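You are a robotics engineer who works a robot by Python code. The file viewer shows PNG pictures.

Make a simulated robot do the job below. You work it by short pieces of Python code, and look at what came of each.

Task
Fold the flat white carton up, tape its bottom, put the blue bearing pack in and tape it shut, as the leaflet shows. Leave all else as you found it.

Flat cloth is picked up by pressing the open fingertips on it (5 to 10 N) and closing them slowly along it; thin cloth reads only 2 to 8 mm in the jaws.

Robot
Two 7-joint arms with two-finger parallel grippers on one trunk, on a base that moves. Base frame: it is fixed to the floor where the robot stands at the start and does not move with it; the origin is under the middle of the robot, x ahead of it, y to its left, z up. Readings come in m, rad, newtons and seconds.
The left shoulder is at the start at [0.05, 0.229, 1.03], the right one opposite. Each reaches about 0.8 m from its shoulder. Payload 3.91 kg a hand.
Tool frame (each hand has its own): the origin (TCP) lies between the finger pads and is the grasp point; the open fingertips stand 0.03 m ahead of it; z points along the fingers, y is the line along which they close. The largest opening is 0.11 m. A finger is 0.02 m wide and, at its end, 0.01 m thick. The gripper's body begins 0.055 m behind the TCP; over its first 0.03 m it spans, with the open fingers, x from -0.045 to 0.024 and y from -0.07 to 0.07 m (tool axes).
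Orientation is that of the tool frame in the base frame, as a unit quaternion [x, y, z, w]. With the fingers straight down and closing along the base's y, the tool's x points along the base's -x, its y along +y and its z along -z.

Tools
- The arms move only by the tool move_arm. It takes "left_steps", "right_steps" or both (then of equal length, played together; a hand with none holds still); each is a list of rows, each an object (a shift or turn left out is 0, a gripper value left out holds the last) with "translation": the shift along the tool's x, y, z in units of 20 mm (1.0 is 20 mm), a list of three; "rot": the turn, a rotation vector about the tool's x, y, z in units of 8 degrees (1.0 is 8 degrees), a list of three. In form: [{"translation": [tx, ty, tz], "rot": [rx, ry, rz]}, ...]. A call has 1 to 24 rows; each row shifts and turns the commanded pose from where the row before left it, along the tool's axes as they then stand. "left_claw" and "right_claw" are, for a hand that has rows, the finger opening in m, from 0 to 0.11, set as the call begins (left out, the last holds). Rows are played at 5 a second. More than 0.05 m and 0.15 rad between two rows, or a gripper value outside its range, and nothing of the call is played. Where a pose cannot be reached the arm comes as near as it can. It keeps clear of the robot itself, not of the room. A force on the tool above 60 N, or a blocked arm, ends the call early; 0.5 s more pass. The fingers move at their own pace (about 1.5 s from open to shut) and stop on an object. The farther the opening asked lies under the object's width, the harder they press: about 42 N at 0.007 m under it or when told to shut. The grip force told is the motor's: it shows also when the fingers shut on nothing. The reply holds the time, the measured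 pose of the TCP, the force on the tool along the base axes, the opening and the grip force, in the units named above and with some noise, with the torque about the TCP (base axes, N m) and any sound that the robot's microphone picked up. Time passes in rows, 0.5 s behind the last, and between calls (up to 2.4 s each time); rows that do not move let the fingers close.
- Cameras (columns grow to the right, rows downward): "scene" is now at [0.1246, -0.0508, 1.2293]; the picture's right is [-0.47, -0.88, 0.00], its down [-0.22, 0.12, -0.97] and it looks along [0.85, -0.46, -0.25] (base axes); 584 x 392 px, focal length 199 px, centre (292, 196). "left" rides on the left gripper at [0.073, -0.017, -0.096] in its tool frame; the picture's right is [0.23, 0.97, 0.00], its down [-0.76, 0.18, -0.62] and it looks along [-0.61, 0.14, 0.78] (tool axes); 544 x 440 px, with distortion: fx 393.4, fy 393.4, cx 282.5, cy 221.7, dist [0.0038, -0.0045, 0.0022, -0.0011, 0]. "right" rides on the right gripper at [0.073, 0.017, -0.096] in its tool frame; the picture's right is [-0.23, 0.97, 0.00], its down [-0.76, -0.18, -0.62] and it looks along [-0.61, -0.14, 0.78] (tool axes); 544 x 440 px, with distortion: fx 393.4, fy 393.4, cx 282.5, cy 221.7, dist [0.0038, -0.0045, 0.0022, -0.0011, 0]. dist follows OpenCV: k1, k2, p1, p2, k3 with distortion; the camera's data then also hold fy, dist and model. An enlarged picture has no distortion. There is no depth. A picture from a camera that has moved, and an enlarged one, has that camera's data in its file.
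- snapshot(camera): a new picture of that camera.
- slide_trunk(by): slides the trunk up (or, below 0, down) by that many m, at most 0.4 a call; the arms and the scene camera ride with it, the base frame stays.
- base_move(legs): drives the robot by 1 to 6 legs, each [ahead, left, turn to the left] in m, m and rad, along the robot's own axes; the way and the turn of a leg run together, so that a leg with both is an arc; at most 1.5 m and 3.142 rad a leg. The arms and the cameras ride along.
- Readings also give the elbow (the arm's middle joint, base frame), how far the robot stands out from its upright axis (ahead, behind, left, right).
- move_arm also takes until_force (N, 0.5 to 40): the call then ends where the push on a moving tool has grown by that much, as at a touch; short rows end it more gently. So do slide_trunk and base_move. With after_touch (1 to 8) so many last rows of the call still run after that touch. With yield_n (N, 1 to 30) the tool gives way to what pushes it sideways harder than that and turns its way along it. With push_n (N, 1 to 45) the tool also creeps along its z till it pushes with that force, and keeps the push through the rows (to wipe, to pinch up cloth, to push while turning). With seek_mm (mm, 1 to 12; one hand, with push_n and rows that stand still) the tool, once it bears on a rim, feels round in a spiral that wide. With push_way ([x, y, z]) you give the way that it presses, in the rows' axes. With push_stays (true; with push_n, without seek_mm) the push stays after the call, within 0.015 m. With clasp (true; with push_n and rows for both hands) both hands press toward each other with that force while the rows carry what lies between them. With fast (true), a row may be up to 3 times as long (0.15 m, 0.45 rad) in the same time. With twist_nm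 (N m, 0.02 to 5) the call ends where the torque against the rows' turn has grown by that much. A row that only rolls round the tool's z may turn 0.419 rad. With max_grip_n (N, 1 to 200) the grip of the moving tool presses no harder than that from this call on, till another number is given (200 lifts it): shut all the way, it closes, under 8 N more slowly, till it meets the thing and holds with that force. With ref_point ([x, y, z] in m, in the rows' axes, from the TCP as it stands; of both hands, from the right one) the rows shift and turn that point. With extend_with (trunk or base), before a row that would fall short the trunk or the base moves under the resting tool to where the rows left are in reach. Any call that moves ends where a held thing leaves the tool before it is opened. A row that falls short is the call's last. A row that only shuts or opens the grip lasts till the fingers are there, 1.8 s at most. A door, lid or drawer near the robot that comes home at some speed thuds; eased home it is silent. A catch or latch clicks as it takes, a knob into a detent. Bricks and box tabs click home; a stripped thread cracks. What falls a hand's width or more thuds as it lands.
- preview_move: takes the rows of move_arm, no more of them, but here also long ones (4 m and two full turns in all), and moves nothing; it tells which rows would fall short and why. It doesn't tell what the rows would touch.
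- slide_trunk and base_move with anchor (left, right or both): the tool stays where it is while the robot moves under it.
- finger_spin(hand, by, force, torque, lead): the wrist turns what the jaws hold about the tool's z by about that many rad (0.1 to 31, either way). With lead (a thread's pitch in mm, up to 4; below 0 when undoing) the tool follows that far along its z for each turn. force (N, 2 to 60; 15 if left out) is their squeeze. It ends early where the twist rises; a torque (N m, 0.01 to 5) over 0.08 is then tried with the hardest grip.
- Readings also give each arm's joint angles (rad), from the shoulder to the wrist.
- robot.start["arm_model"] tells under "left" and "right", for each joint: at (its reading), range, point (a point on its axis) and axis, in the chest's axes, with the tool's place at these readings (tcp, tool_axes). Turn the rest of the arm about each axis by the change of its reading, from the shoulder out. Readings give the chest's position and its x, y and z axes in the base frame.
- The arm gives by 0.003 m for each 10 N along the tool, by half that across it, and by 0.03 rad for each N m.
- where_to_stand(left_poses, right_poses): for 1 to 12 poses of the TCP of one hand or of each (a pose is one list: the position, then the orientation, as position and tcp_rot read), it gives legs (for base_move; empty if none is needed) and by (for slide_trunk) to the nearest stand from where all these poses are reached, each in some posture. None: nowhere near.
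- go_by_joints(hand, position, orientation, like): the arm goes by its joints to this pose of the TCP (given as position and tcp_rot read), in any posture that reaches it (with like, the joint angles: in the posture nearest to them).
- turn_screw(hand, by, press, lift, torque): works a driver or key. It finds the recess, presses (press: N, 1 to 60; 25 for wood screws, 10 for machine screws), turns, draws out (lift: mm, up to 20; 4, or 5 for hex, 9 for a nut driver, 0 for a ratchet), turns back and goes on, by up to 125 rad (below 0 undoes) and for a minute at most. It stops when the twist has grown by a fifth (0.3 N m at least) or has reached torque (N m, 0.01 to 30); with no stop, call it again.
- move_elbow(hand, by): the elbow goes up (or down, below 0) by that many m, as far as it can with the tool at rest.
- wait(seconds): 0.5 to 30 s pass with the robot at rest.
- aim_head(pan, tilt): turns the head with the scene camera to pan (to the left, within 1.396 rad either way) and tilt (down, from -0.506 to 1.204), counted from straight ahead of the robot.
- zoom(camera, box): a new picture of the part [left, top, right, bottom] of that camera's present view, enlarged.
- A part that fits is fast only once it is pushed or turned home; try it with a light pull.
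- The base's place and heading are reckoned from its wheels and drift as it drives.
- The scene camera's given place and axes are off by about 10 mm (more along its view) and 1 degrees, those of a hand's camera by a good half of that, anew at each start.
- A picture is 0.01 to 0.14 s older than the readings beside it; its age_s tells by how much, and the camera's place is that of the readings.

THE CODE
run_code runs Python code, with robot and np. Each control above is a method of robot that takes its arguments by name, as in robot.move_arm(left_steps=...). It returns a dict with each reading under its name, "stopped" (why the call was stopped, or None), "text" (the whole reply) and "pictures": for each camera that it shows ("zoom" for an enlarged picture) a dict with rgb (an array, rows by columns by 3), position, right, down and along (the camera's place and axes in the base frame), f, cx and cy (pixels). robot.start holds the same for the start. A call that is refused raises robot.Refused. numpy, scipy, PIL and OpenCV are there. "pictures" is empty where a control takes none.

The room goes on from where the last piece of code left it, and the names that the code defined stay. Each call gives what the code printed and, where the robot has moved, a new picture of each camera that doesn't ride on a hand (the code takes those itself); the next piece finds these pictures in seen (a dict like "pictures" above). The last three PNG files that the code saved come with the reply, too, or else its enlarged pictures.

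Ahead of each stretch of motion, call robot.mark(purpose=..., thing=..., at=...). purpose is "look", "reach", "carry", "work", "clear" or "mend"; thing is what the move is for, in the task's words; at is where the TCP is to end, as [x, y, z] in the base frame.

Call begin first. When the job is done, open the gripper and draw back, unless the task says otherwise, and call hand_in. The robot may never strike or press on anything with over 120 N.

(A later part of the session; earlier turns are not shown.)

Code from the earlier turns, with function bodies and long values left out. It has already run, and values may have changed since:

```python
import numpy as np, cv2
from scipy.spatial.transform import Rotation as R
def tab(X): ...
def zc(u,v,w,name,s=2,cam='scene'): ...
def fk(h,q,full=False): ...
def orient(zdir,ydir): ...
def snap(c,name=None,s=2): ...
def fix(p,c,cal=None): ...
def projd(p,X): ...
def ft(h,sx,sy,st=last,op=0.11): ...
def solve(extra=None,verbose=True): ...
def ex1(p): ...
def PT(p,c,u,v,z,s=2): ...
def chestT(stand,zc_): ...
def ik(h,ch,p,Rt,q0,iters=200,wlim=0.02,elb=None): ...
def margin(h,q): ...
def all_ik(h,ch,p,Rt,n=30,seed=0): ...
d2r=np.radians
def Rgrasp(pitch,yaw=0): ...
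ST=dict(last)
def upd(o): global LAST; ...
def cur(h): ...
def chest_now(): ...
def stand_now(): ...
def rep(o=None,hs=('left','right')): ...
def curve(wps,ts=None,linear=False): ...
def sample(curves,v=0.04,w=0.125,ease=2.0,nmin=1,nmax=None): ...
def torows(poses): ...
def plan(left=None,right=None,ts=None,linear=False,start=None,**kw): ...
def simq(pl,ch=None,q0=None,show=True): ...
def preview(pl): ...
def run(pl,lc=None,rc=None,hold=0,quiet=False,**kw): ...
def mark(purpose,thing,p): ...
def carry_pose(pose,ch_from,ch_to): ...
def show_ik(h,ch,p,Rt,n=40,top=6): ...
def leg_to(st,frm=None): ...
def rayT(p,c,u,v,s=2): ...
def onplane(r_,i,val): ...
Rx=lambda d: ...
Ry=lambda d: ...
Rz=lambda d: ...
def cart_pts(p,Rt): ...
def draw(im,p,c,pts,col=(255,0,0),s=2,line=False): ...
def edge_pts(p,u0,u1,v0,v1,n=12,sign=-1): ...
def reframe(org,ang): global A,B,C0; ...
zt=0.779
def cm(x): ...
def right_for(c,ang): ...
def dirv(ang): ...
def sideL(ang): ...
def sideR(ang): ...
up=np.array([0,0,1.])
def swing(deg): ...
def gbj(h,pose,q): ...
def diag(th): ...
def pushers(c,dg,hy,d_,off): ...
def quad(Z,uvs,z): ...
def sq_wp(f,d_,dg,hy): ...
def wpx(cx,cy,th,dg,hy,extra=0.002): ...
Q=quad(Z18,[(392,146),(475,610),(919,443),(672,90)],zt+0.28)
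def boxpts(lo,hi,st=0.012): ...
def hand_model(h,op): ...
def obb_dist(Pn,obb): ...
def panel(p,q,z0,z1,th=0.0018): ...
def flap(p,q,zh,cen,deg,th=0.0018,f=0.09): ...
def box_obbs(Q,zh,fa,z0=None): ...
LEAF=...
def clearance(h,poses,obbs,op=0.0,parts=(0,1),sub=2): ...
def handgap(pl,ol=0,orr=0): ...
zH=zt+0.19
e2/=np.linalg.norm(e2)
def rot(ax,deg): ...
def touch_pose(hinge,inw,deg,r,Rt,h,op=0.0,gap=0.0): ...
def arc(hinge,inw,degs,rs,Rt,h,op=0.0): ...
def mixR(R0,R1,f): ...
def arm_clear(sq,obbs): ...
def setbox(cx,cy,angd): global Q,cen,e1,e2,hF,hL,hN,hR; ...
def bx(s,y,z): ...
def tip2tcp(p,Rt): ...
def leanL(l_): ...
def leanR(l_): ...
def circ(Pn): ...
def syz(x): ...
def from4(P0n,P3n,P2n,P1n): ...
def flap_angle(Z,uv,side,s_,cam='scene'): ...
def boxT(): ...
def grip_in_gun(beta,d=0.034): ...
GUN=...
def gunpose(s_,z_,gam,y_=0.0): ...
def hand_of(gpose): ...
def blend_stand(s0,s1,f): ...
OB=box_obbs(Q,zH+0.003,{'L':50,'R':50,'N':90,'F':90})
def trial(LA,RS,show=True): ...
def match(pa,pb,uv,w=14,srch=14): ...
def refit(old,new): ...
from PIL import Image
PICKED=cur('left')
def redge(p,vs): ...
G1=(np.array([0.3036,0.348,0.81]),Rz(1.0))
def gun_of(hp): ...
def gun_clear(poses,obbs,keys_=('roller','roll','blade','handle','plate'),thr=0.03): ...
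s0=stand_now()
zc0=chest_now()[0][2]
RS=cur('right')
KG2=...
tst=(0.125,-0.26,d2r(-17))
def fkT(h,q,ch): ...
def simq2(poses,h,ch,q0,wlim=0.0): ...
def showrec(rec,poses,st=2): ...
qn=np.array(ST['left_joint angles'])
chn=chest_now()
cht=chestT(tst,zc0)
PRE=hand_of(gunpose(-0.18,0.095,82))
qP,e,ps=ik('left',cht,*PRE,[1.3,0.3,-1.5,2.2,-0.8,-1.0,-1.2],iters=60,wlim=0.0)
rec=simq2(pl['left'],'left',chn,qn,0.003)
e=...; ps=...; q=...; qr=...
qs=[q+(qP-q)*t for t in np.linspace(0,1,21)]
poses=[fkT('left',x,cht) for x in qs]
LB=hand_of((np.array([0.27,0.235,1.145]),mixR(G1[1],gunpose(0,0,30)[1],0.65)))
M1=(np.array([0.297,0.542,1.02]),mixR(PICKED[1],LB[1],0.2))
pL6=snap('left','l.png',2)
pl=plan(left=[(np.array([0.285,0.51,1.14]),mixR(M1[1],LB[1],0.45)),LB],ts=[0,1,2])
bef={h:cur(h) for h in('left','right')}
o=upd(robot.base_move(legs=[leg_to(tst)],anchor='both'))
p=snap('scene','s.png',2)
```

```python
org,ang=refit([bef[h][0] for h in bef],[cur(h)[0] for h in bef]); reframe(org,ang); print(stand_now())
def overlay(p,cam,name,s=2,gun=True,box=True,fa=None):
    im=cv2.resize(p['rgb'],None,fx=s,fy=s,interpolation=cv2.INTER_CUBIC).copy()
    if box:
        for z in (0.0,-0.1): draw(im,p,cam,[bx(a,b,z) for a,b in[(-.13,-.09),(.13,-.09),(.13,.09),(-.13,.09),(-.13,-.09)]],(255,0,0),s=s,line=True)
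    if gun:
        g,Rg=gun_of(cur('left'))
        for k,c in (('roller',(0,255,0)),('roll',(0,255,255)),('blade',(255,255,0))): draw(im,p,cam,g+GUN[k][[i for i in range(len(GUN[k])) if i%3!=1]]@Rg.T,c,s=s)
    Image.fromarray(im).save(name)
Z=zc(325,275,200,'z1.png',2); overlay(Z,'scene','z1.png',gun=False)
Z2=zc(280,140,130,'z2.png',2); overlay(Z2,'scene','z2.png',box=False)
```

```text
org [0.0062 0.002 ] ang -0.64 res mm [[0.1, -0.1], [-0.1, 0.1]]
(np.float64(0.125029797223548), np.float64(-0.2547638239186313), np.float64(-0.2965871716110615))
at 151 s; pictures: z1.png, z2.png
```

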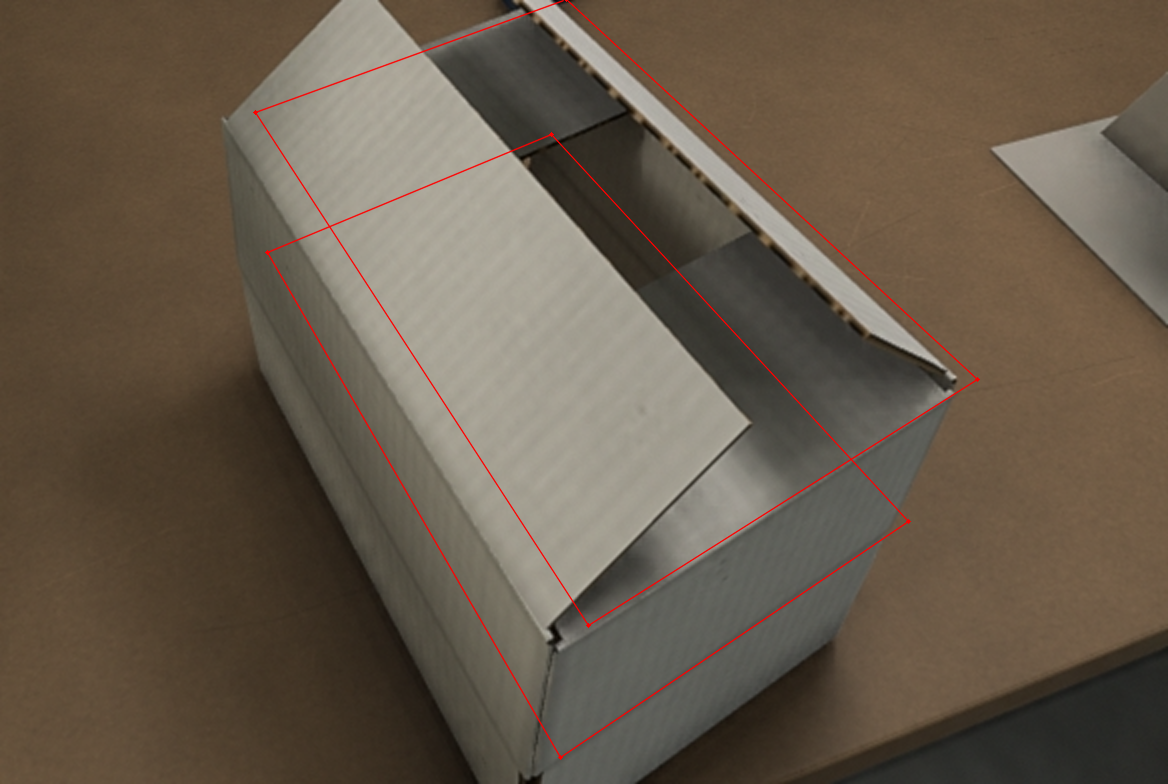

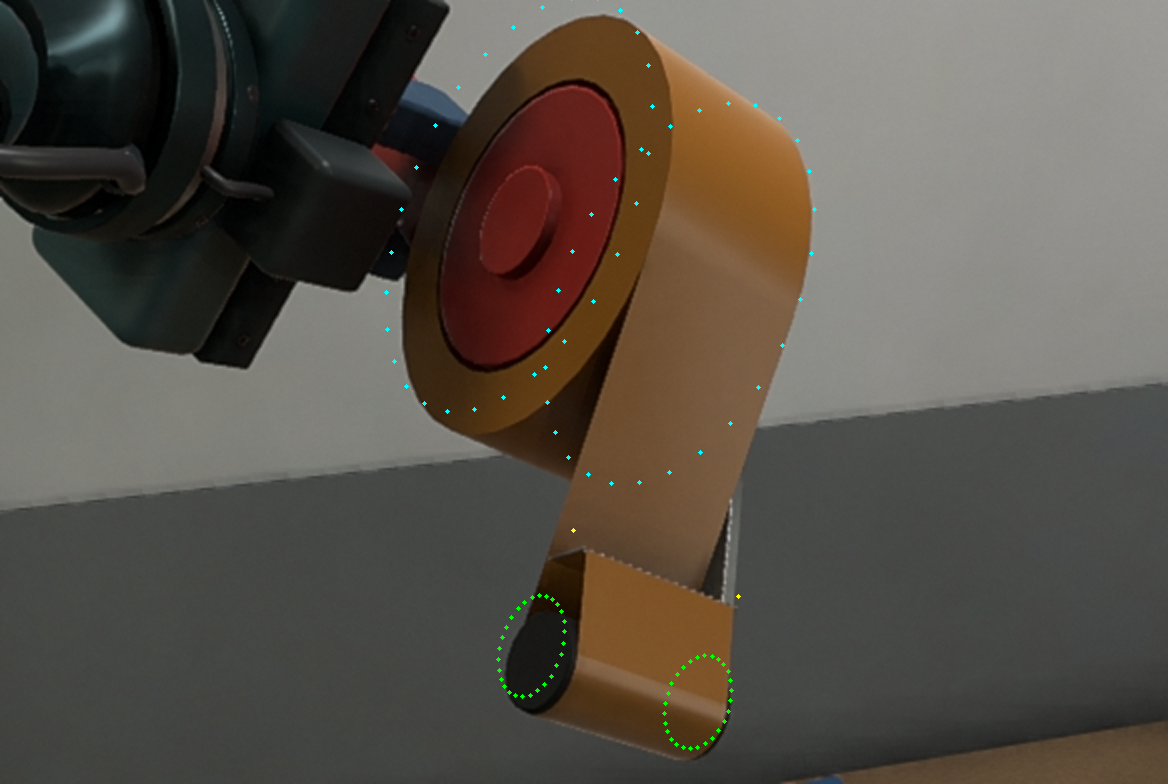

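```python
for nm,uv,z in (('NL',(551,641),zH),('NR',(955,388),zH),('FL',(224,121),zH+0.002),('NRlow',(833,645),zt),('FLlow',(262,368),zt)):
    X=PT(Z,'scene',*uv,z); print(nm,X.round(4),syz(X).round(4))
print('leaf prop',PT(Z,'scene',992,149,zt))
print('front edge',[PT(p,'scene',u,v,zt)[:2].round(4).tolist() for u,v in [(640,723),(800,655),(1000,570),(1160,502)]])
print('left edge',[PT(p,'scene',u,v,zt)[:2].round(4).tolist() for u,v in [(371,780),(388,580),(405,400)]])
Z3=zc(330,350,80,'z1.png',2)
Z4=zc(310,195,60,'z2.png',2)
```

```text
NL [0.269  0.0094 0.969 ] [-0.1283 -0.1028  0.    ]
NR [0.4475 0.0455 0.969 ] [-0.1286  0.0794  0.    ]
FL [0.2146 0.2614 0.971 ] [ 0.1294 -0.1057  0.002 ]
NRlow [0.4412 0.0414 0.779 ] [-0.1314  0.0724 -0.19  ]
FLlow [0.221  0.2609 0.779 ] [ 0.1277 -0.0995 -0.19  ]
leaf prop [0.7325 0.2805 0.779 ]
front edge [[0.2809, -0.0054], [0.5082, -0.0023], [0.8897, 0.003], [1.3181, 0.0088]]
left edge [[-0.0087, 0.0347], [-0.0105, 0.2649], [-0.0105, 0.745]]
at 151 s; pictures: z1.png, z2.png
```

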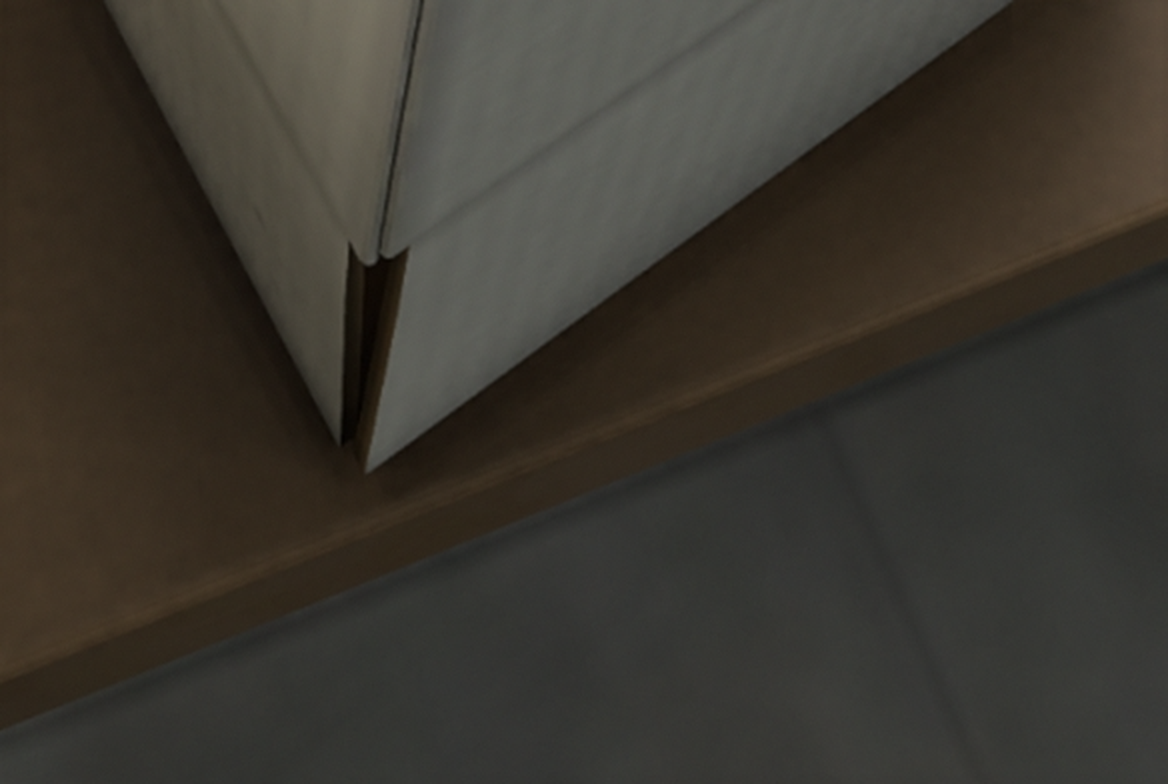

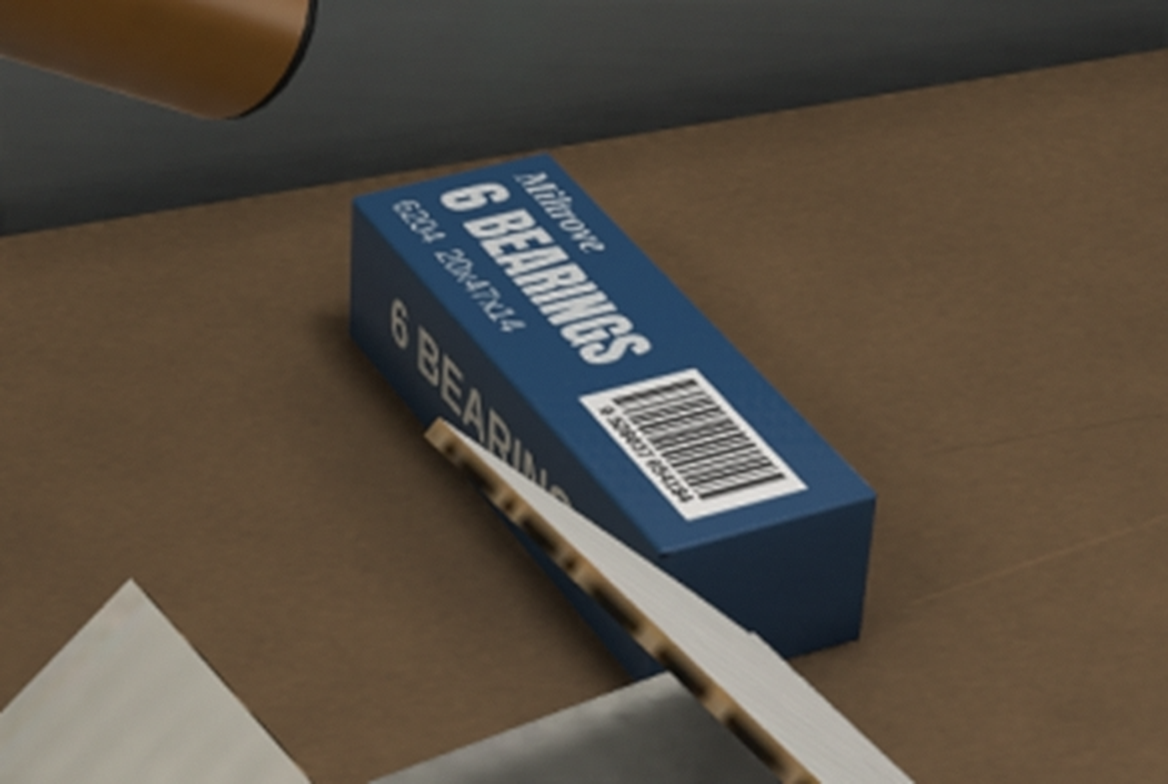

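```python
reframe((-0.008,-0.006),d2r(0.45)); print(stand_now())
Xs=[PT(Z,'scene',*uv,z) for uv,z in (((551,641),zH),((955,388),zH),((224,121),zH+0.002))]
print([syz(x).round(4) for x in Xs])
cht=chest_now(); q=np.array(ST['left_joint angles'])
OB=box_obbs(Q,zH+0.003,{'L':50,'R':50,'N':90,'F':90}); OB.update(LEAF)
PRE=hand_of(gunpose(-0.18,0.095,82,-0.003))
for qs_ in ([1.3,0.3,-1.5,2.2,-0.8,-1.0,-1.2],[1.1,0.3,-1.3,2.2,-0.6,-0.9,-1.5]):
    qP,e,ps=ik('left',cht,*PRE,qs_,iters=60,wlim=0.0); print(qP.round(2),e,ps[3])
    qs=[q+(qP-q)*t for t in np.linspace(0,1,21)]; poses=[fkT('left',x,cht) for x in qs]
    print(gun_clear(poses,OB,thr=0.07),clearance('left',poses,OB,0.022))
    for pp in poses[::4]: print('    ',pp[0].round(2),gun_of(pp)[0].round(2),gun_of(pp)[1][:,1].round(2))
    # whole taping run from this posture
    plx=plan(left=[hand_of(gunpose(*k)) for k in KG2[1:]],start={'left':PRE},linear=True,v=0.02,w=0.08)
    for wl_ in (0,0.01):
        rec=simq2(plx['left'],'left',cht,qP,wl_); print('wl',wl_,max(r_[1] for r_ in rec),min(margin('left',r_[0]).min() for r_ in rec),arm_clear({'left':rec},OB)); showrec(rec,plx['left'],8)
```

```text
(np.float64(0.13107192785353472), np.float64(-0.24980095429904958), np.float64(-0.304441153245036))
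[array([-0.1262, -0.094 ,  0.    ]), array([-0.1279,  0.0881,  0.    ]), array([ 0.1316, -0.095 ,  0.002 ])]
[ 1.32  0.12 -1.46  2.3  -0.5  -1.17 -1.32] 1.0796919896568392e-06 [0.0001 0.1571 1.1166]
{('roller', 'fL'): (0.018, 6), ('roller', 'fN'): (0.068, 8), ('roller', 'fR'): (0.012, 9), ('blade', 'fL'): (0.054, 7), ('blade', 'fR'): (0.048, 8), ('plate', 'fL'): (0.025, 6), ('plate', 'fR'): (0.016, 8)} {}
     [0.27 0.42 1.22] [0.28 0.24 1.15] [-0.02  0.93  0.36]
     [0.38 0.27 1.2 ] [0.3  0.14 1.09] [0.42 0.7  0.58]
     [0.42 0.14 1.22] [0.35 0.07 1.06] [0.37 0.41 0.83]
     [0.41 0.06 1.25] [0.41 0.01 1.07] [0.08 0.29 0.95]
     [0.39 0.02 1.27] [ 0.42 -0.02  1.09] [-0.11  0.22  0.97]
     [0.36 0.   1.26] [ 0.38 -0.02  1.07] [-0.03  0.14  0.99]
wl 0 1.762400705238085e-05 0.2125175588760544 {}
   [ 1.32  0.12 -1.46  2.3  -0.5  -1.17 -1.32] 0.0 elb [0.   0.16 1.12] tcp [0.36 0.   1.26] roller [ 0.38 -0.02  1.07]
   [ 1.2   0.12 -1.84  2.18 -0.99 -1.12 -1.32] 0.0 elb [-0.    0.14  1.07] tcp [ 0.38 -0.04  1.14] roller [ 0.38 -0.    0.95]
   [ 1.3   0.35 -1.7   2.18 -0.92 -0.93 -1.08] 0.0 elb [-0.07  0.16  1.11] tcp [0.36 0.05 1.17] roller [0.36 0.07 0.98]
   [ 1.27  0.56 -1.54  1.93 -1.08 -0.64 -0.46] 0.0 elb [-0.14  0.16  1.11] tcp [0.33 0.21 1.17] roller [0.34 0.17 0.98]
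   [ 1.2   0.57 -1.39  1.52 -1.37 -0.39  0.32] 0.0 elb [-0.14  0.15  1.1 ] tcp [0.29 0.36 1.14] roller [0.32 0.25 0.98]
   [ 1.21  0.44 -1.58  1.06 -1.82 -0.52  1.11] 0.0 elb [-0.1   0.16  1.09] tcp [0.28 0.44 1.04] roller [0.32 0.3  0.91]
   [ 1.16  0.52 -1.49  1.35 -1.9  -0.59  0.52] 0.0 elb [-0.13  0.15  1.08] tcp [0.3  0.36 1.09] roller [0.31 0.3  0.91]
   [ 1.16  0.52 -1.49  1.35 -1.9  -0.59  0.52] 0.0 elb [-0.13  0.15  1.08] tcp [0.3  0.36 1.09] roller [0.31 0.3  0.91]
wl 0.01 5.548837186999185e-08 0.21252162422677445 {}
   [ 1.31  0.12 -1.45  2.3  -0.5  -1.16 -1.33] 0.0 elb [0.   0.16 1.11] tcp [0.36 0.   1.26] roller [ 0.38 -0.02  1.07]
   [ 1.    0.16 -1.7   2.18 -1.02 -0.94 -1.45] 0.0 elb [-0.02  0.12  1.02] tcp [ 0.38 -0.04  1.14] roller [ 0.38 -0.    0.95]
   [ 0.98  0.34 -1.42  2.18 -0.89 -0.68 -1.35] 0.0 elb [-0.08  0.13  1.03] tcp [0.36 0.05 1.17] roller [0.36 0.07 0.98]
   [ 0.86  0.47 -1.08  1.93 -0.95 -0.32 -0.89] 0.0 elb [-0.13  0.11  1.01] tcp [0.33 0.21 1.17] roller [0.34 0.17 0.98]
   [ 0.83  0.39 -0.8   1.52 -0.84 -0.   -0.61] 0.0 elb [-0.11  0.11  1.  ] tcp [0.29 0.36 1.14] roller [0.32 0.25 0.98]
   [ 0.75  0.18 -0.52  1.06 -0.74  0.34 -0.79] 0.0 elb [-0.05  0.09  0.98] tcp [0.28 0.44 1.04] roller [0.32 0.3  0.91]
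   [ 0.62  0.17 -0.47  1.35 -0.82  0.42 -1.25] 0.0 elb [-0.06  0.06  0.95] tcp [0.3  0.36 1.09] roller [0.31 0.3  0.91]
   [ 0.62  0.17 -0.47  1.35 -0.82  0.42 -1.25] 0.0 elb [-0.06  0.06  0.95] tcp [0.3  0.36 1.09] roller [0.31 0.3  0.91]
[ 1.1   0.08 -1.33  2.3  -0.49 -1.06 -1.54] 1.495566830543706e-06 [0.0045 0.1329 1.0561]
{('roller', 'fL'): (0.003, 7), ('roller', 'wN'): (0.053, 9), ('roller', 'fN'): (0.049, 8), ('roller', 'fR'): (-0.0, 9), ('roll', 'fR'): (0.067, 6), ('blade', 'fL'): (0.037, 8), ('blade', 'fR'): (0.03, 8), ('plate', 'fL'): (0.012, 5), ('plate', 'wN'): (0.059, 9), ('plate', 'fN'): (0.055, 8), ('plate', 'fR'): (0.001, 8)} {}
     [0.27 0.42 1.22] [0.28 0.24 1.15] [-0.02  0.93  0.36]
     [0.38 0.27 1.19] [0.3  0.14 1.07] [0.45 0.69 0.57]
     [0.42 0.13 1.2 ] [0.35 0.06 1.04] [0.39 0.39 0.83]
     [0.42 0.05 1.24] [ 0.41 -0.    1.06] [0.08 0.28 0.96]
     [0.39 0.02 1.26] [ 0.42 -0.02  1.08] [-0.11  0.22  0.97]
     [0.36 0.   1.26] [ 0.38 -0.02  1.07] [-0.03  0.14  0.99]
wl 0 1.717556432858759e-05 0.21252701877006475 {}
   [ 1.1   0.08 -1.33  2.3  -0.49 -1.06 -1.54] 0.0 elb [0.   0.13 1.06] tcp [0.36 0.   1.26] roller [ 0.38 -0.02  1.07]
   [ 0.95  0.16 -1.66  2.18 -1.02 -0.9  -1.48] 0.0 elb [-0.03  0.11  1.01] tcp [ 0.38 -0.04  1.14] roller [ 0.38 -0.    0.95]
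   [ 1.05  0.35 -1.48  2.18 -0.91 -0.73 -1.29] 0.0 elb [-0.08  0.14  1.05] tcp [0.36 0.05 1.17] roller [0.36 0.07 0.98]
   [ 0.97  0.51 -1.2   1.93 -1.03 -0.4  -0.73] 0.0 elb [-0.13  0.13  1.04] tcp [0.33 0.21 1.17] roller [0.34 0.17 0.98]
   [ 0.83  0.39 -0.81  1.52 -1.13 -0.   -0.31] 0.0 elb [-0.11  0.11  1.01] tcp [0.29 0.36 1.14] roller [0.32 0.25 0.98]
   [ 0.72  0.11 -0.38  1.06 -1.02  0.41 -0.64] 0.0 elb [-0.03  0.08  0.97] tcp [0.28 0.44 1.04] roller [0.32 0.3  0.91]
   [ 0.58  0.06 -0.31  1.35 -1.11  0.52 -1.1 ] 0.0 elb [-0.03  0.04  0.94] tcp [0.3  0.36 1.09] roller [0.31 0.3  0.91]
   [ 0.58  0.06 -0.31  1.35 -1.11  0.52 -1.1 ] 0.0 elb [-0.03  0.04  0.94] tcp [0.3  0.36 1.09] roller [0.31 0.3  0.91]
wl 0.01 6.106128258680585e-08 0.21253035961025413 {}
   [ 1.11  0.09 -1.33  2.3  -0.49 -1.06 -1.53] 0.0 elb [0.   0.13 1.06] tcp [0.36 0.   1.26] roller [ 0.38 -0.02  1.07]
   [ 0.9   0.16 -1.63  2.18 -1.03 -0.85 -1.52] 0.0 elb [-0.03  0.1   1.  ] tcp [ 0.38 -0.04  1.14] roller [ 0.38 -0.    0.95]
   [ 0.93  0.34 -1.38  2.18 -0.87 -0.64 -1.4 ] 0.0 elb [-0.08  0.12  1.02] tcp [0.36 0.05 1.17] roller [0.36 0.07 0.98]
   [ 0.83  0.45 -1.04  1.93 -0.9  -0.29 -0.96] 0.0 elb [-0.12  0.11  1.01] tcp [0.33 0.21 1.17] roller [0.34 0.17 0.98]
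   [ 0.83  0.39 -0.8   1.52 -0.76 -0.   -0.69] 0.0 elb [-0.11  0.11  1.  ] tcp [0.29 0.36 1.14] roller [0.32 0.25 0.98]
   [ 0.76  0.2  -0.56  1.06 -0.67  0.33 -0.83] 0.0 elb [-0.05  0.09  0.98] tcp [0.28 0.44 1.04] roller [0.32 0.3  0.91]
   [ 0.63  0.18 -0.49  1.35 -0.78  0.41 -1.28] 0.0 elb [-0.06  0.06  0.95] tcp [0.3  0.36 1.09] roller [0.31 0.3  0.91]
   [ 0.63  0.18 -0.49  1.35 -0.78  0.41 -1.28] 0.0 elb [-0.06  0.06  0.95] tcp [0.3  0.36 1.09] roller [0.31 0.3  0.91]
at 151 s; pictures: none, as the robot has not moved
```

```python
c_=bx(0.002,-0.004,0); setbox(c_[0],c_[1],11.7)
OB=box_obbs(Q,zH+0.003,{'L':50,'R':50,'N':90,'F':90}); OB.update(LEAF)
for pre_,qs_ in (((-0.17,0.11,78),[1.6,0.1,-1.7,2.3,-0.5,-1.3,-1.0]),((-0.16,0.12,72),[1.6,0.1,-1.7,2.3,-0.5,-1.3,-1.0]),((-0.16,0.11,72),[1.8,0.1,-1.8,2.3,-0.5,-1.3,-0.8])):
    PRE=hand_of(gunpose(*pre_))
    qP,e,ps=ik('left',cht,*PRE,qs_,iters=60,wlim=0.0); print(pre_,qP.round(2),e,ps[3])
    qs=[q+(qP-q)*t for t in np.linspace(0,1,21)]; poses=[fkT('left',x,cht) for x in qs]
    print(gun_clear(poses,OB,thr=0.06),clearance('left',poses,OB,0.022))
    plx=plan(left=[hand_of(gunpose(*k)) for k in KG2[1:]],start={'left':PRE},linear=True,v=0.02,w=0.08)
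    rec=simq2(plx['left'],'left',cht,qP,0); print(max(r_[1] for r_ in rec),min(margin('left',r_[0]).min() for r_ in rec),arm_clear({'left':rec},OB)); showrec(rec,plx['left'],10)
```

```text
(-0.17, 0.11, 78) [ 1.64  0.2  -1.6   2.3  -0.41 -1.26 -0.96] 5.100747186660627e-08 [-0.0195  0.1702  1.2123]
{('roller', 'fL'): (0.052, 6), ('roller', 'fR'): (0.052, 8), ('plate', 'fL'): (0.057, 6), ('plate', 'fR'): (0.055, 8)} {}
1.699980746256772e-05 0.2156936240044831 {}
   [ 1.64  0.2  -1.6   2.3  -0.41 -1.26 -0.96] 0.0 elb [-0.02  0.17  1.21] tcp [0.36 0.03 1.27] roller [ 0.37 -0.01  1.08]
   [ 1.49  0.02 -2.08  2.16 -0.94 -1.39 -1.07] 0.0 elb [0.03 0.16 1.16] tcp [ 0.37 -0.03  1.12] roller [0.37 0.01 0.94]
   [ 1.65  0.39 -1.99  2.12 -0.95 -1.08 -0.65] 0.0 elb [-0.08  0.18  1.21] tcp [0.34 0.11 1.18] roller [0.35 0.12 0.98]
   [ 1.59  0.57 -1.91  1.71 -1.11 -0.77  0.19] 0.0 elb [-0.14  0.17  1.19] tcp [0.3  0.31 1.16] roller [0.33 0.22 0.98]
   [ 1.41  0.42 -1.95  1.09 -1.49 -0.67  1.1 ] 0.0 elb [-0.09  0.17  1.14] tcp [0.27 0.44 1.04] roller [0.31 0.3  0.92]
   [ 1.43  0.5  -1.94  1.36 -1.55 -0.84  0.47] 0.0 elb [-0.11  0.17  1.15] tcp [0.29 0.36 1.09] roller [0.31 0.3  0.91]
(-0.16, 0.12, 72) [ 1.62  0.26 -1.56  2.28 -0.37 -1.2  -0.88] 1.903175919095288e-07 [-0.0404  0.1734  1.2076]
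{('roller', 'fL'): (0.059, 20), ('roller', 'fR'): (0.059, 20)} {}
1.7829323110649634e-05 0.22262613819870714 {}
   [ 1.62  0.26 -1.56  2.28 -0.37 -1.2  -0.88] 0.0 elb [-0.04  0.17  1.21] tcp [0.35 0.05 1.28] roller [0.37 0.   1.09]
   [ 1.51  0.   -2.02  2.2  -0.87 -1.39 -1.14] 0.0 elb [0.04 0.15 1.16] tcp [ 0.37 -0.04  1.15] roller [ 0.37 -0.    0.96]
   [ 1.63  0.34 -1.98  2.16 -0.91 -1.13 -0.76] 0.0 elb [-0.07  0.18  1.2 ] tcp [0.35 0.08 1.18] roller [0.35 0.1  0.98]
   [ 1.59  0.57 -1.91  1.79 -1.08 -0.81  0.04] 0.0 elb [-0.14  0.17  1.19] tcp [0.31 0.27 1.16] roller [0.33 0.21 0.98]
   [ 1.46  0.47 -1.91  1.2  -1.44 -0.62  0.99] 0.0 elb [-0.11  0.17  1.15] tcp [0.27 0.43 1.08] roller [0.31 0.29 0.95]
   [ 1.42  0.5  -1.92  1.35 -1.56 -0.82  0.48] 0.0 elb [-0.12  0.17  1.14] tcp [0.29 0.36 1.09] roller [0.31 0.3  0.9 ]
   [ 1.42  0.5  -1.92  1.36 -1.56 -0.83  0.47] 0.0 elb [-0.12  0.17  1.14] tcp [0.29 0.36 1.09] roller [0.31 0.3  0.91]
(-0.16, 0.11, 72) [ 1.78  0.25 -1.72  2.28 -0.39 -1.28 -0.7 ] 2.106613178798736e-07 [-0.0379  0.1675  1.2528]
{('roller', 'fL'): (0.05, 20), ('roller', 'fR'): (0.05, 20), ('plate', 'fR'): (0.054, 20)} {}
1.1943247660905378e-05 0.22501459312905858 {}
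   [ 1.78  0.25 -1.72  2.28 -0.39 -1.28 -0.7 ] 0.0 elb [-0.04  0.17  1.25] tcp [0.35 0.05 1.27] roller [0.37 0.   1.08]
   [ 1.67 -0.09 -2.14  2.19 -0.81 -1.54 -0.98] 0.0 elb [0.06 0.14 1.21] tcp [ 0.37 -0.04  1.14] roller [0.37 0.   0.95]
   [ 1.81  0.27 -2.15  2.14 -0.88 -1.26 -0.58] 0.0 elb [-0.05  0.17  1.25] tcp [0.35 0.09 1.18] roller [0.35 0.11 0.98]
   [ 1.76  0.5  -2.13  1.76 -1.03 -0.93  0.21] 0.0 elb [-0.12  0.17  1.23] tcp [0.3  0.29 1.16] roller [0.33 0.21 0.99]
   [ 1.54  0.4  -2.14  1.15 -1.32 -0.75  1.07] 0.0 elb [-0.09  0.17  1.17] tcp [0.27 0.44 1.06] roller [0.31 0.29 0.94]
   [ 1.56  0.44 -2.16  1.36 -1.4  -0.97  0.48] 0.0 elb [-0.1   0.17  1.18] tcp [0.29 0.36 1.09] roller [0.31 0.3  0.91]
   [ 1.56  0.44 -2.16  1.36 -1.4  -0.97  0.48] 0.0 elb [-0.1   0.17  1.18] tcp [0.29 0.36 1.09] roller [0.31 0.3  0.91]
at 151 s; pictures: none, as the robot has not moved
```

```python
PRE=hand_of(gunpose(-0.17,0.11,78))
qP,e,ps=ik('left',cht,*PRE,[1.6,0.1,-1.7,2.3,-0.5,-1.3,-1.0],iters=60,wlim=0.0)
mark('carry','tape gun',PRE[0])
o=gbj('left',PRE,qP); print((cur('left')[0]-PRE[0]).round(4))
p=snap('scene','s.png',2)
```

```text
Traceback (most recent call last):
  File "code106", line 5, in <module>
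    o=gbj('left',PRE,qP); print((cur('left')[0]-PRE[0]).round(4))
  File "code42", line 8, in gbj
    o=upd(robot.go_by_joints(hand=h,position=[float(x) for x in W(pose[0])],orientation=quatW(pose[1]),like=[float(x) for x in q])); rep(o,(h,)); CMD[h]=None; return o
          ~~~~~~~~~~~~~~~~~~^^^^^^^^^^^^^^^^^^^^^^^^^^^^^^^^^^^^^^^^^^^^^^^^^^^^^^^^^^^^^^^^^^^^^^^^^^^^^^^^^^^^^^^^^^^^^^^^^^^^^^
Refused: it found no way there; nothing moved
at 151 s; pictures: scene
```

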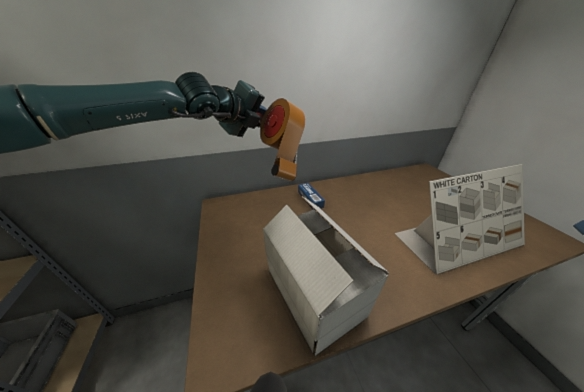

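```python
q=np.array(ST['left_joint angles'])
qs=[q+(qP-q)*t for t in np.linspace(0,1,13)]; poses=[fkT('left',x,cht) for x in qs]
d0=cur('left')[0]-poses[0][0]; print(d0)
poses=[cur('left')]+poses[1:-1]+[PRE]
r_=preview({'left':poses})
r_=preview({'left':poses+[hand_of(gunpose(*k)) for k in KG2[1:]]})
```

```text
[ 0.0007 -0.0005  0.0002]
preview: every row is in reach
preview: every row is in reach
at 151 s; pictures: scene
```

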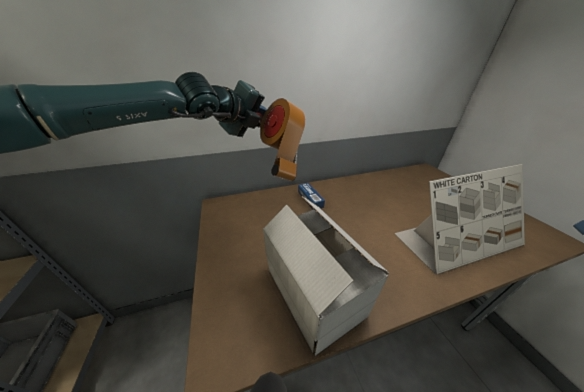

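```python
RH1=orient(-up,e2); print(RH1.round(3))
hold1=tip2tcp(bx(0.08,0,0.005),RH1); hold1u=(hold1[0]+0.075*up,RH1)
HOV=hand_of(gunpose(-0.168,-0.046,100))
wl=poses[1:]+[hand_of(gunpose(-0.182,0.04,92)),HOV]
tl=list(range(13))+[14.0,16.5]
RS=cur('right')
wr=[RS,(np.array([0.64,0.06,1.17]),mixR(RS[1],RH1,0.4)),(np.array([0.47,0.21,1.14]),mixR(RS[1],RH1,0.85)),hold1u]
tr=[0,4.5,9,13,16.5]
pl=plan(left=wl,right=wr,ts={'left':tl,'right':tr},v=0.045,w=0.135)
sq={h:simq2(pl[h],h,cht,ST[h+'_joint angles'],0.002) for h in pl}
print(len(pl['left']),[ (max(r_[1] for r_ in sq[h]),min(margin(h,r_[0]).min() for r_ in sq[h])) for h in sq])
print(arm_clear(sq,OB),gun_clear(pl['left'],OB,thr=0.05),clearance('right',pl['right'],OB,0.06),clearance('left',pl['left'],OB,0.022))
from scipy.spatial import cKDTree
GALL=np.vstack(list(GUN.values()))
def left_cloud(hp):
    g,Rg=gun_of(hp); hm=np.vstack(hand_model('left',0.022)); return np.vstack([g+GALL@Rg.T,hp[0]+hm@hp[1].T])
def lr_gap(hl,hr,op,psr=None,psl=None):
    Lc=left_cloud(hl); Rc=hr[0]+np.vstack(hand_model('right',op))@hr[1].T; T=cKDTree(Lc); d=T.query(Rc)[0].min()
    d2=9
    if psr is not None:
        seg=np.vstack([np.linspace(psr[1],psr[3],12),np.linspace(psr[3],psr[5],12)]); rad=np.r_[np.linspace(0.06,0.07,12),np.linspace(0.07,0.045,12)]
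        d2=(T.query(seg)[0]-rad).min()
    return round(d,3),round(d2,3)
print([lr_gap(a,b,0.06,r_[2]) for a,b,r_ in list(zip(pl['left'],pl['right'],sq['right']))[::3]])
showrec(sq['left'],pl['left'],4); print(sq['right'][-1][0].round(2),sq['right'][-1][2][3])
preview(pl)
```

```text
[[-0.203  0.979 -0.   ]
 [ 0.979  0.203 -0.   ]
 [ 0.     0.    -1.   ]]
25 [(np.float64(0.06722086926674316), np.float64(0.009999999999999787)), (np.float64(2.1208775716287187e-08), np.float64(0.04846272982069655))]
{} {('roller', 'fL'): (0.042, 19), ('roller', 'wN'): (0.024, 24), ('roller', 'fN'): (0.035, 22), ('roller', 'fR'): (0.042, 19), ('roll', 'fL'): (0.049, 24), ('roll', 'fR'): (0.049, 24), ('plate', 'wN'): (0.024, 24), ('plate', 'fN'): (0.033, 24), ('plate', 'fR'): (0.043, 19)} {'fL': (0.019, 24.0), 'fR': (0.019, 24.0)} {'fL': (0.032, 24.0)}
[(np.float64(0.487), np.float64(0.447)), (np.float64(0.432), np.float64(0.407)), (np.float64(0.359), np.float64(0.341)), (np.float64(0.309), np.float64(0.247)), (np.float64(0.203), np.float64(0.171)), (np.float64(0.122), np.float64(0.113)), (np.float64(0.113), np.float64(0.063)), (np.float64(0.171), np.float64(0.03)), (np.float64(0.182), np.float64(0.01))]
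   [ 1.94  0.52 -1.81  1.39 -1.84  0.48  1.73] 0.0 elb [-0.13  0.16  1.29] tcp [0.27 0.42 1.22] roller [0.28 0.24 1.15]
   [ 1.86  0.49 -1.73  1.5  -1.72  0.29  1.41] 0.0 elb [-0.11  0.16  1.27] tcp [0.34 0.33 1.22] roller [0.29 0.17 1.12]
   [ 1.67  0.43 -1.53  1.69 -1.88  0.07  1.22] 0.0 elb [-0.09  0.17  1.22] tcp [0.4  0.2  1.24] roller [0.33 0.09 1.1 ]
   [ 0.97  0.09 -0.91  1.95 -2.55  0.32  1.  ] 0.0 elb [-0.01  0.12  1.03] tcp [0.4  0.08 1.29] roller [0.4  0.01 1.11]
   [ 0.35 -0.39 -0.76  2.2  -2.85  0.68  0.33] 0.0028 elb [ 0.08 -0.07  0.93] tcp [0.37 0.04 1.29] roller [ 0.4  -0.01  1.1 ]
   [-0.15 -0.39 -0.96  2.29 -2.85  0.58 -0.38] 0.0052 elb [ 0.04 -0.21  0.91] tcp [ 0.37 -0.03  1.22] roller [ 0.38 -0.02  1.02]
   [-0.08 -0.07 -1.01  2.15 -2.57  0.19 -0.64] 0.0 elb [-0.04 -0.16  0.88] tcp [ 0.37 -0.04  1.12] roller [ 0.37 -0.01  0.93]
   [-0.08 -0.07 -1.01  2.15 -2.57  0.19 -0.64] 0.0 elb [-0.04 -0.16  0.88] tcp [ 0.37 -0.04  1.12] roller [ 0.37 -0.01  0.93]
[ 1.69  0.24 -1.5   1.27 -1.49  1.7   0.53] [0.5069 0.0002 1.229 ]
preview: every row is in reach
at 151 s; pictures: scene
```

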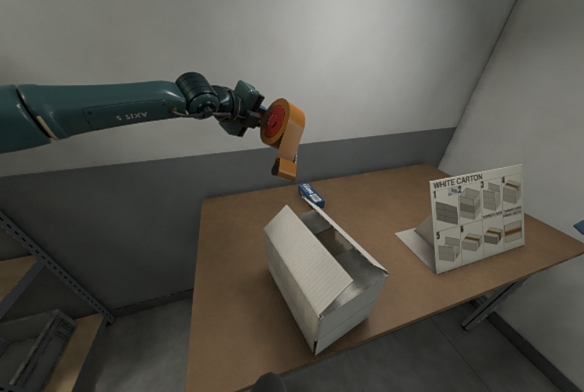

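```python
qr0=sq['right'][-1][0]
def swivel(h,ch,pose,q0,n=60,step=0.04):
    out=[]
    for sg in (1,-1):
        q=q0.copy(); prev=None
        for i in range(n):
            t,Rq,ps,ax=fk(h,q,True); J=np.vstack([np.cross(ax,t-ps).T,0.3*ax.T]); nv=np.linalg.svd(J)[2][-1]
            if prev is None: nv=nv*sg
            elif nv@prev<0: nv=-nv
            prev=nv; q,e,ps=ik(h,ch,*pose,q+step*nv,iters=10,wlim=0)
            if e>1e-3 or margin(h,q).min()<0.05: break
            out.append((q.copy(),ps))
    out.sort(key=lambda x:x[1][3][2]); return out
for sh in (0.08,0.05):
    hp=tip2tcp(bx(sh,0,0.005),RH1); q_,e,ps=ik('right',cht,*hp,qr0,iters=60,wlim=0); print('s',sh,q_.round(2),ps[3].round(3))
    sw=swivel('right',cht,hp,q_)
    for q_,ps in sw[::8]:
        print('  ',ps[3].round(2),q_.round(2),[lr_gap(hand_of(gunpose(*k)),hp,0.06,ps)[1] for k in [(-0.165,-0.046,92),(-0.143,-0.046,92),(-0.14,0.01,92),(-0.08,0.012,92),(-0.04,0.012,92)]],lr_gap(hand_of(gunpose(-0.04,0.012,92)),hp,0.06,ps)[0])
```

```text
s 0.08 [ 1.57  0.25 -1.56  1.3  -1.57  1.58  0.54] [0.511 0.    1.192]
   [ 0.48 -0.    1.09] [ 1.21  0.14 -0.98  1.3  -2.1   1.95  0.43] [np.float64(-0.021), np.float64(-0.016), np.float64(-0.034), np.float64(-0.03), np.float64(-0.037)] 0.033
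   [ 0.5  -0.    1.12] [ 1.32  0.2  -1.16  1.3  -1.92  1.83  0.49] [np.float64(-0.002), np.float64(0.007), np.float64(-0.017), np.float64(-0.021), np.float64(-0.031)] 0.033
   [0.51 0.   1.16] [ 1.44  0.24 -1.36  1.3  -1.74  1.71  0.53] [np.float64(0.018), np.float64(0.022), np.float64(-0.0), np.float64(-0.015), np.float64(-0.028)] 0.033
   [0.51 0.   1.2 ] [ 1.59  0.25 -1.59  1.3  -1.55  1.56  0.54] [np.float64(0.031), np.float64(0.023), np.float64(0.014), np.float64(-0.007), np.float64(-0.022)] 0.033
   [ 0.51 -0.    1.23] [ 1.71  0.24 -1.79  1.3  -1.39  1.43  0.52] [np.float64(0.028), np.float64(0.02), np.float64(0.02), np.float64(-0.004), np.float64(-0.019)] 0.033
   [ 0.5  -0.    1.27] [ 1.84  0.2  -1.99  1.3  -1.21  1.31  0.49] [np.float64(0.026), np.float64(0.018), np.float64(0.013), np.float64(-0.005), np.float64(-0.02)] 0.033
   [ 0.48 -0.    1.3 ] [ 1.95  0.14 -2.17  1.3  -1.03  1.19  0.43] [np.float64(0.028), np.float64(0.019), np.float64(0.0), np.float64(-0.015), np.float64(-0.026)] 0.033
   [ 0.45 -0.    1.32] [ 2.04  0.06 -2.35  1.3  -0.83  1.09  0.35] [np.float64(0.031), np.float64(0.022), np.float64(-0.013), np.float64(-0.027), np.float64(-0.032)] 0.033
   [ 0.43 -0.01  1.34] [ 2.12 -0.03 -2.51  1.3  -0.62  1.01  0.24] [np.float64(0.037), np.float64(0.027), np.float64(-0.02), np.float64(-0.042), np.float64(-0.04)] 0.033
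s 0.05 [ 1.57  0.34 -1.56  1.47 -1.57  1.58  0.61] [ 0.535 -0.014  1.192]
   [ 0.51 -0.02  1.09] [ 1.2   0.24 -1.03  1.47 -2.01  1.95  0.53] [np.float64(-0.004), np.float64(-0.001), np.float64(-0.013), np.float64(-0.026), np.float64(-0.035)] 0.004
   [ 0.52 -0.01  1.13] [ 1.32  0.3  -1.21  1.47 -1.84  1.82  0.58] [np.float64(0.019), np.float64(0.016), np.float64(0.004), np.float64(-0.018), np.float64(-0.034)] 0.004
   [ 0.53 -0.01  1.16] [ 1.46  0.33 -1.41  1.47 -1.69  1.68  0.61] [np.float64(0.034), np.float64(0.024), np.float64(0.012), np.float64(-0.014), np.float64(-0.031)] 0.004
   [ 0.53 -0.01  1.21] [ 1.62  0.34 -1.64  1.47 -1.52  1.53  0.61] [np.float64(0.034), np.float64(0.024), np.float64(0.017), np.float64(-0.009), np.float64(-0.026)] 0.004
   [ 0.53 -0.01  1.24] [ 1.76  0.32 -1.84  1.47 -1.37  1.39  0.59] [np.float64(0.031), np.float64(0.021), np.float64(0.022), np.float64(-0.006), np.float64(-0.023)] 0.004
   [ 0.51 -0.02  1.28] [ 1.89  0.27 -2.03  1.47 -1.21  1.26  0.55] [np.float64(0.029), np.float64(0.019), np.float64(0.014), np.float64(-0.008), np.float64(-0.025)] 0.004
   [ 0.49 -0.02  1.31] [ 2.01  0.2  -2.21  1.47 -1.03  1.13  0.49] [np.float64(0.031), np.float64(0.02), np.float64(0.001), np.float64(-0.016), np.float64(-0.029)] 0.004
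   [ 0.47 -0.02  1.34] [ 2.11  0.11 -2.38  1.47 -0.84  1.02  0.4 ] [np.float64(0.034), np.float64(0.023), np.float64(-0.011), np.float64(-0.027), np.float64(-0.036)] 0.004
at 151 s; pictures: none, as the robot has not moved
```

```python
p=snap('scene')
q=np.array(ST['left_joint angles']); t,Rq,ps,ax=fk('left',q,True); ch=chest_now(); ps=ch[0]+ps@ch[1].T; print(ps.round(3))
im=cv2.resize(p['rgb'],None,fx=2,fy=2,interpolation=cv2.INTER_CUBIC).copy()
cam=tab(np.array(fix(p,'scene')['position']))
for f in np.linspace(0.1,1,7):
    c=ps[3]+(ps[5]-ps[3])*f; n=np.cross(ps[5]-ps[3],c-cam); n/=np.linalg.norm(n)
    draw(im,p,'scene',[c+n*r_ for r_ in(-0.04,-0.03,0,0.03,0.04)],(255,255,0)); draw(im,p,'scene',[c+n*r_ for r_ in(-0.05,0.05)],(255,0,0))
Image.fromarray(im[50:450,0:700]).resize((1400,800)).save('s.png')
```

```text
[[-0.012 -0.155  1.192]
 [-0.073 -0.135  1.192]
 [-0.095 -0.05   1.222]
 [-0.127  0.155  1.289]
 [-0.048  0.214  1.295]
 [ 0.136  0.301  1.295]
 [ 0.175  0.335  1.274]]
at 151 s; pictures: s.png
```

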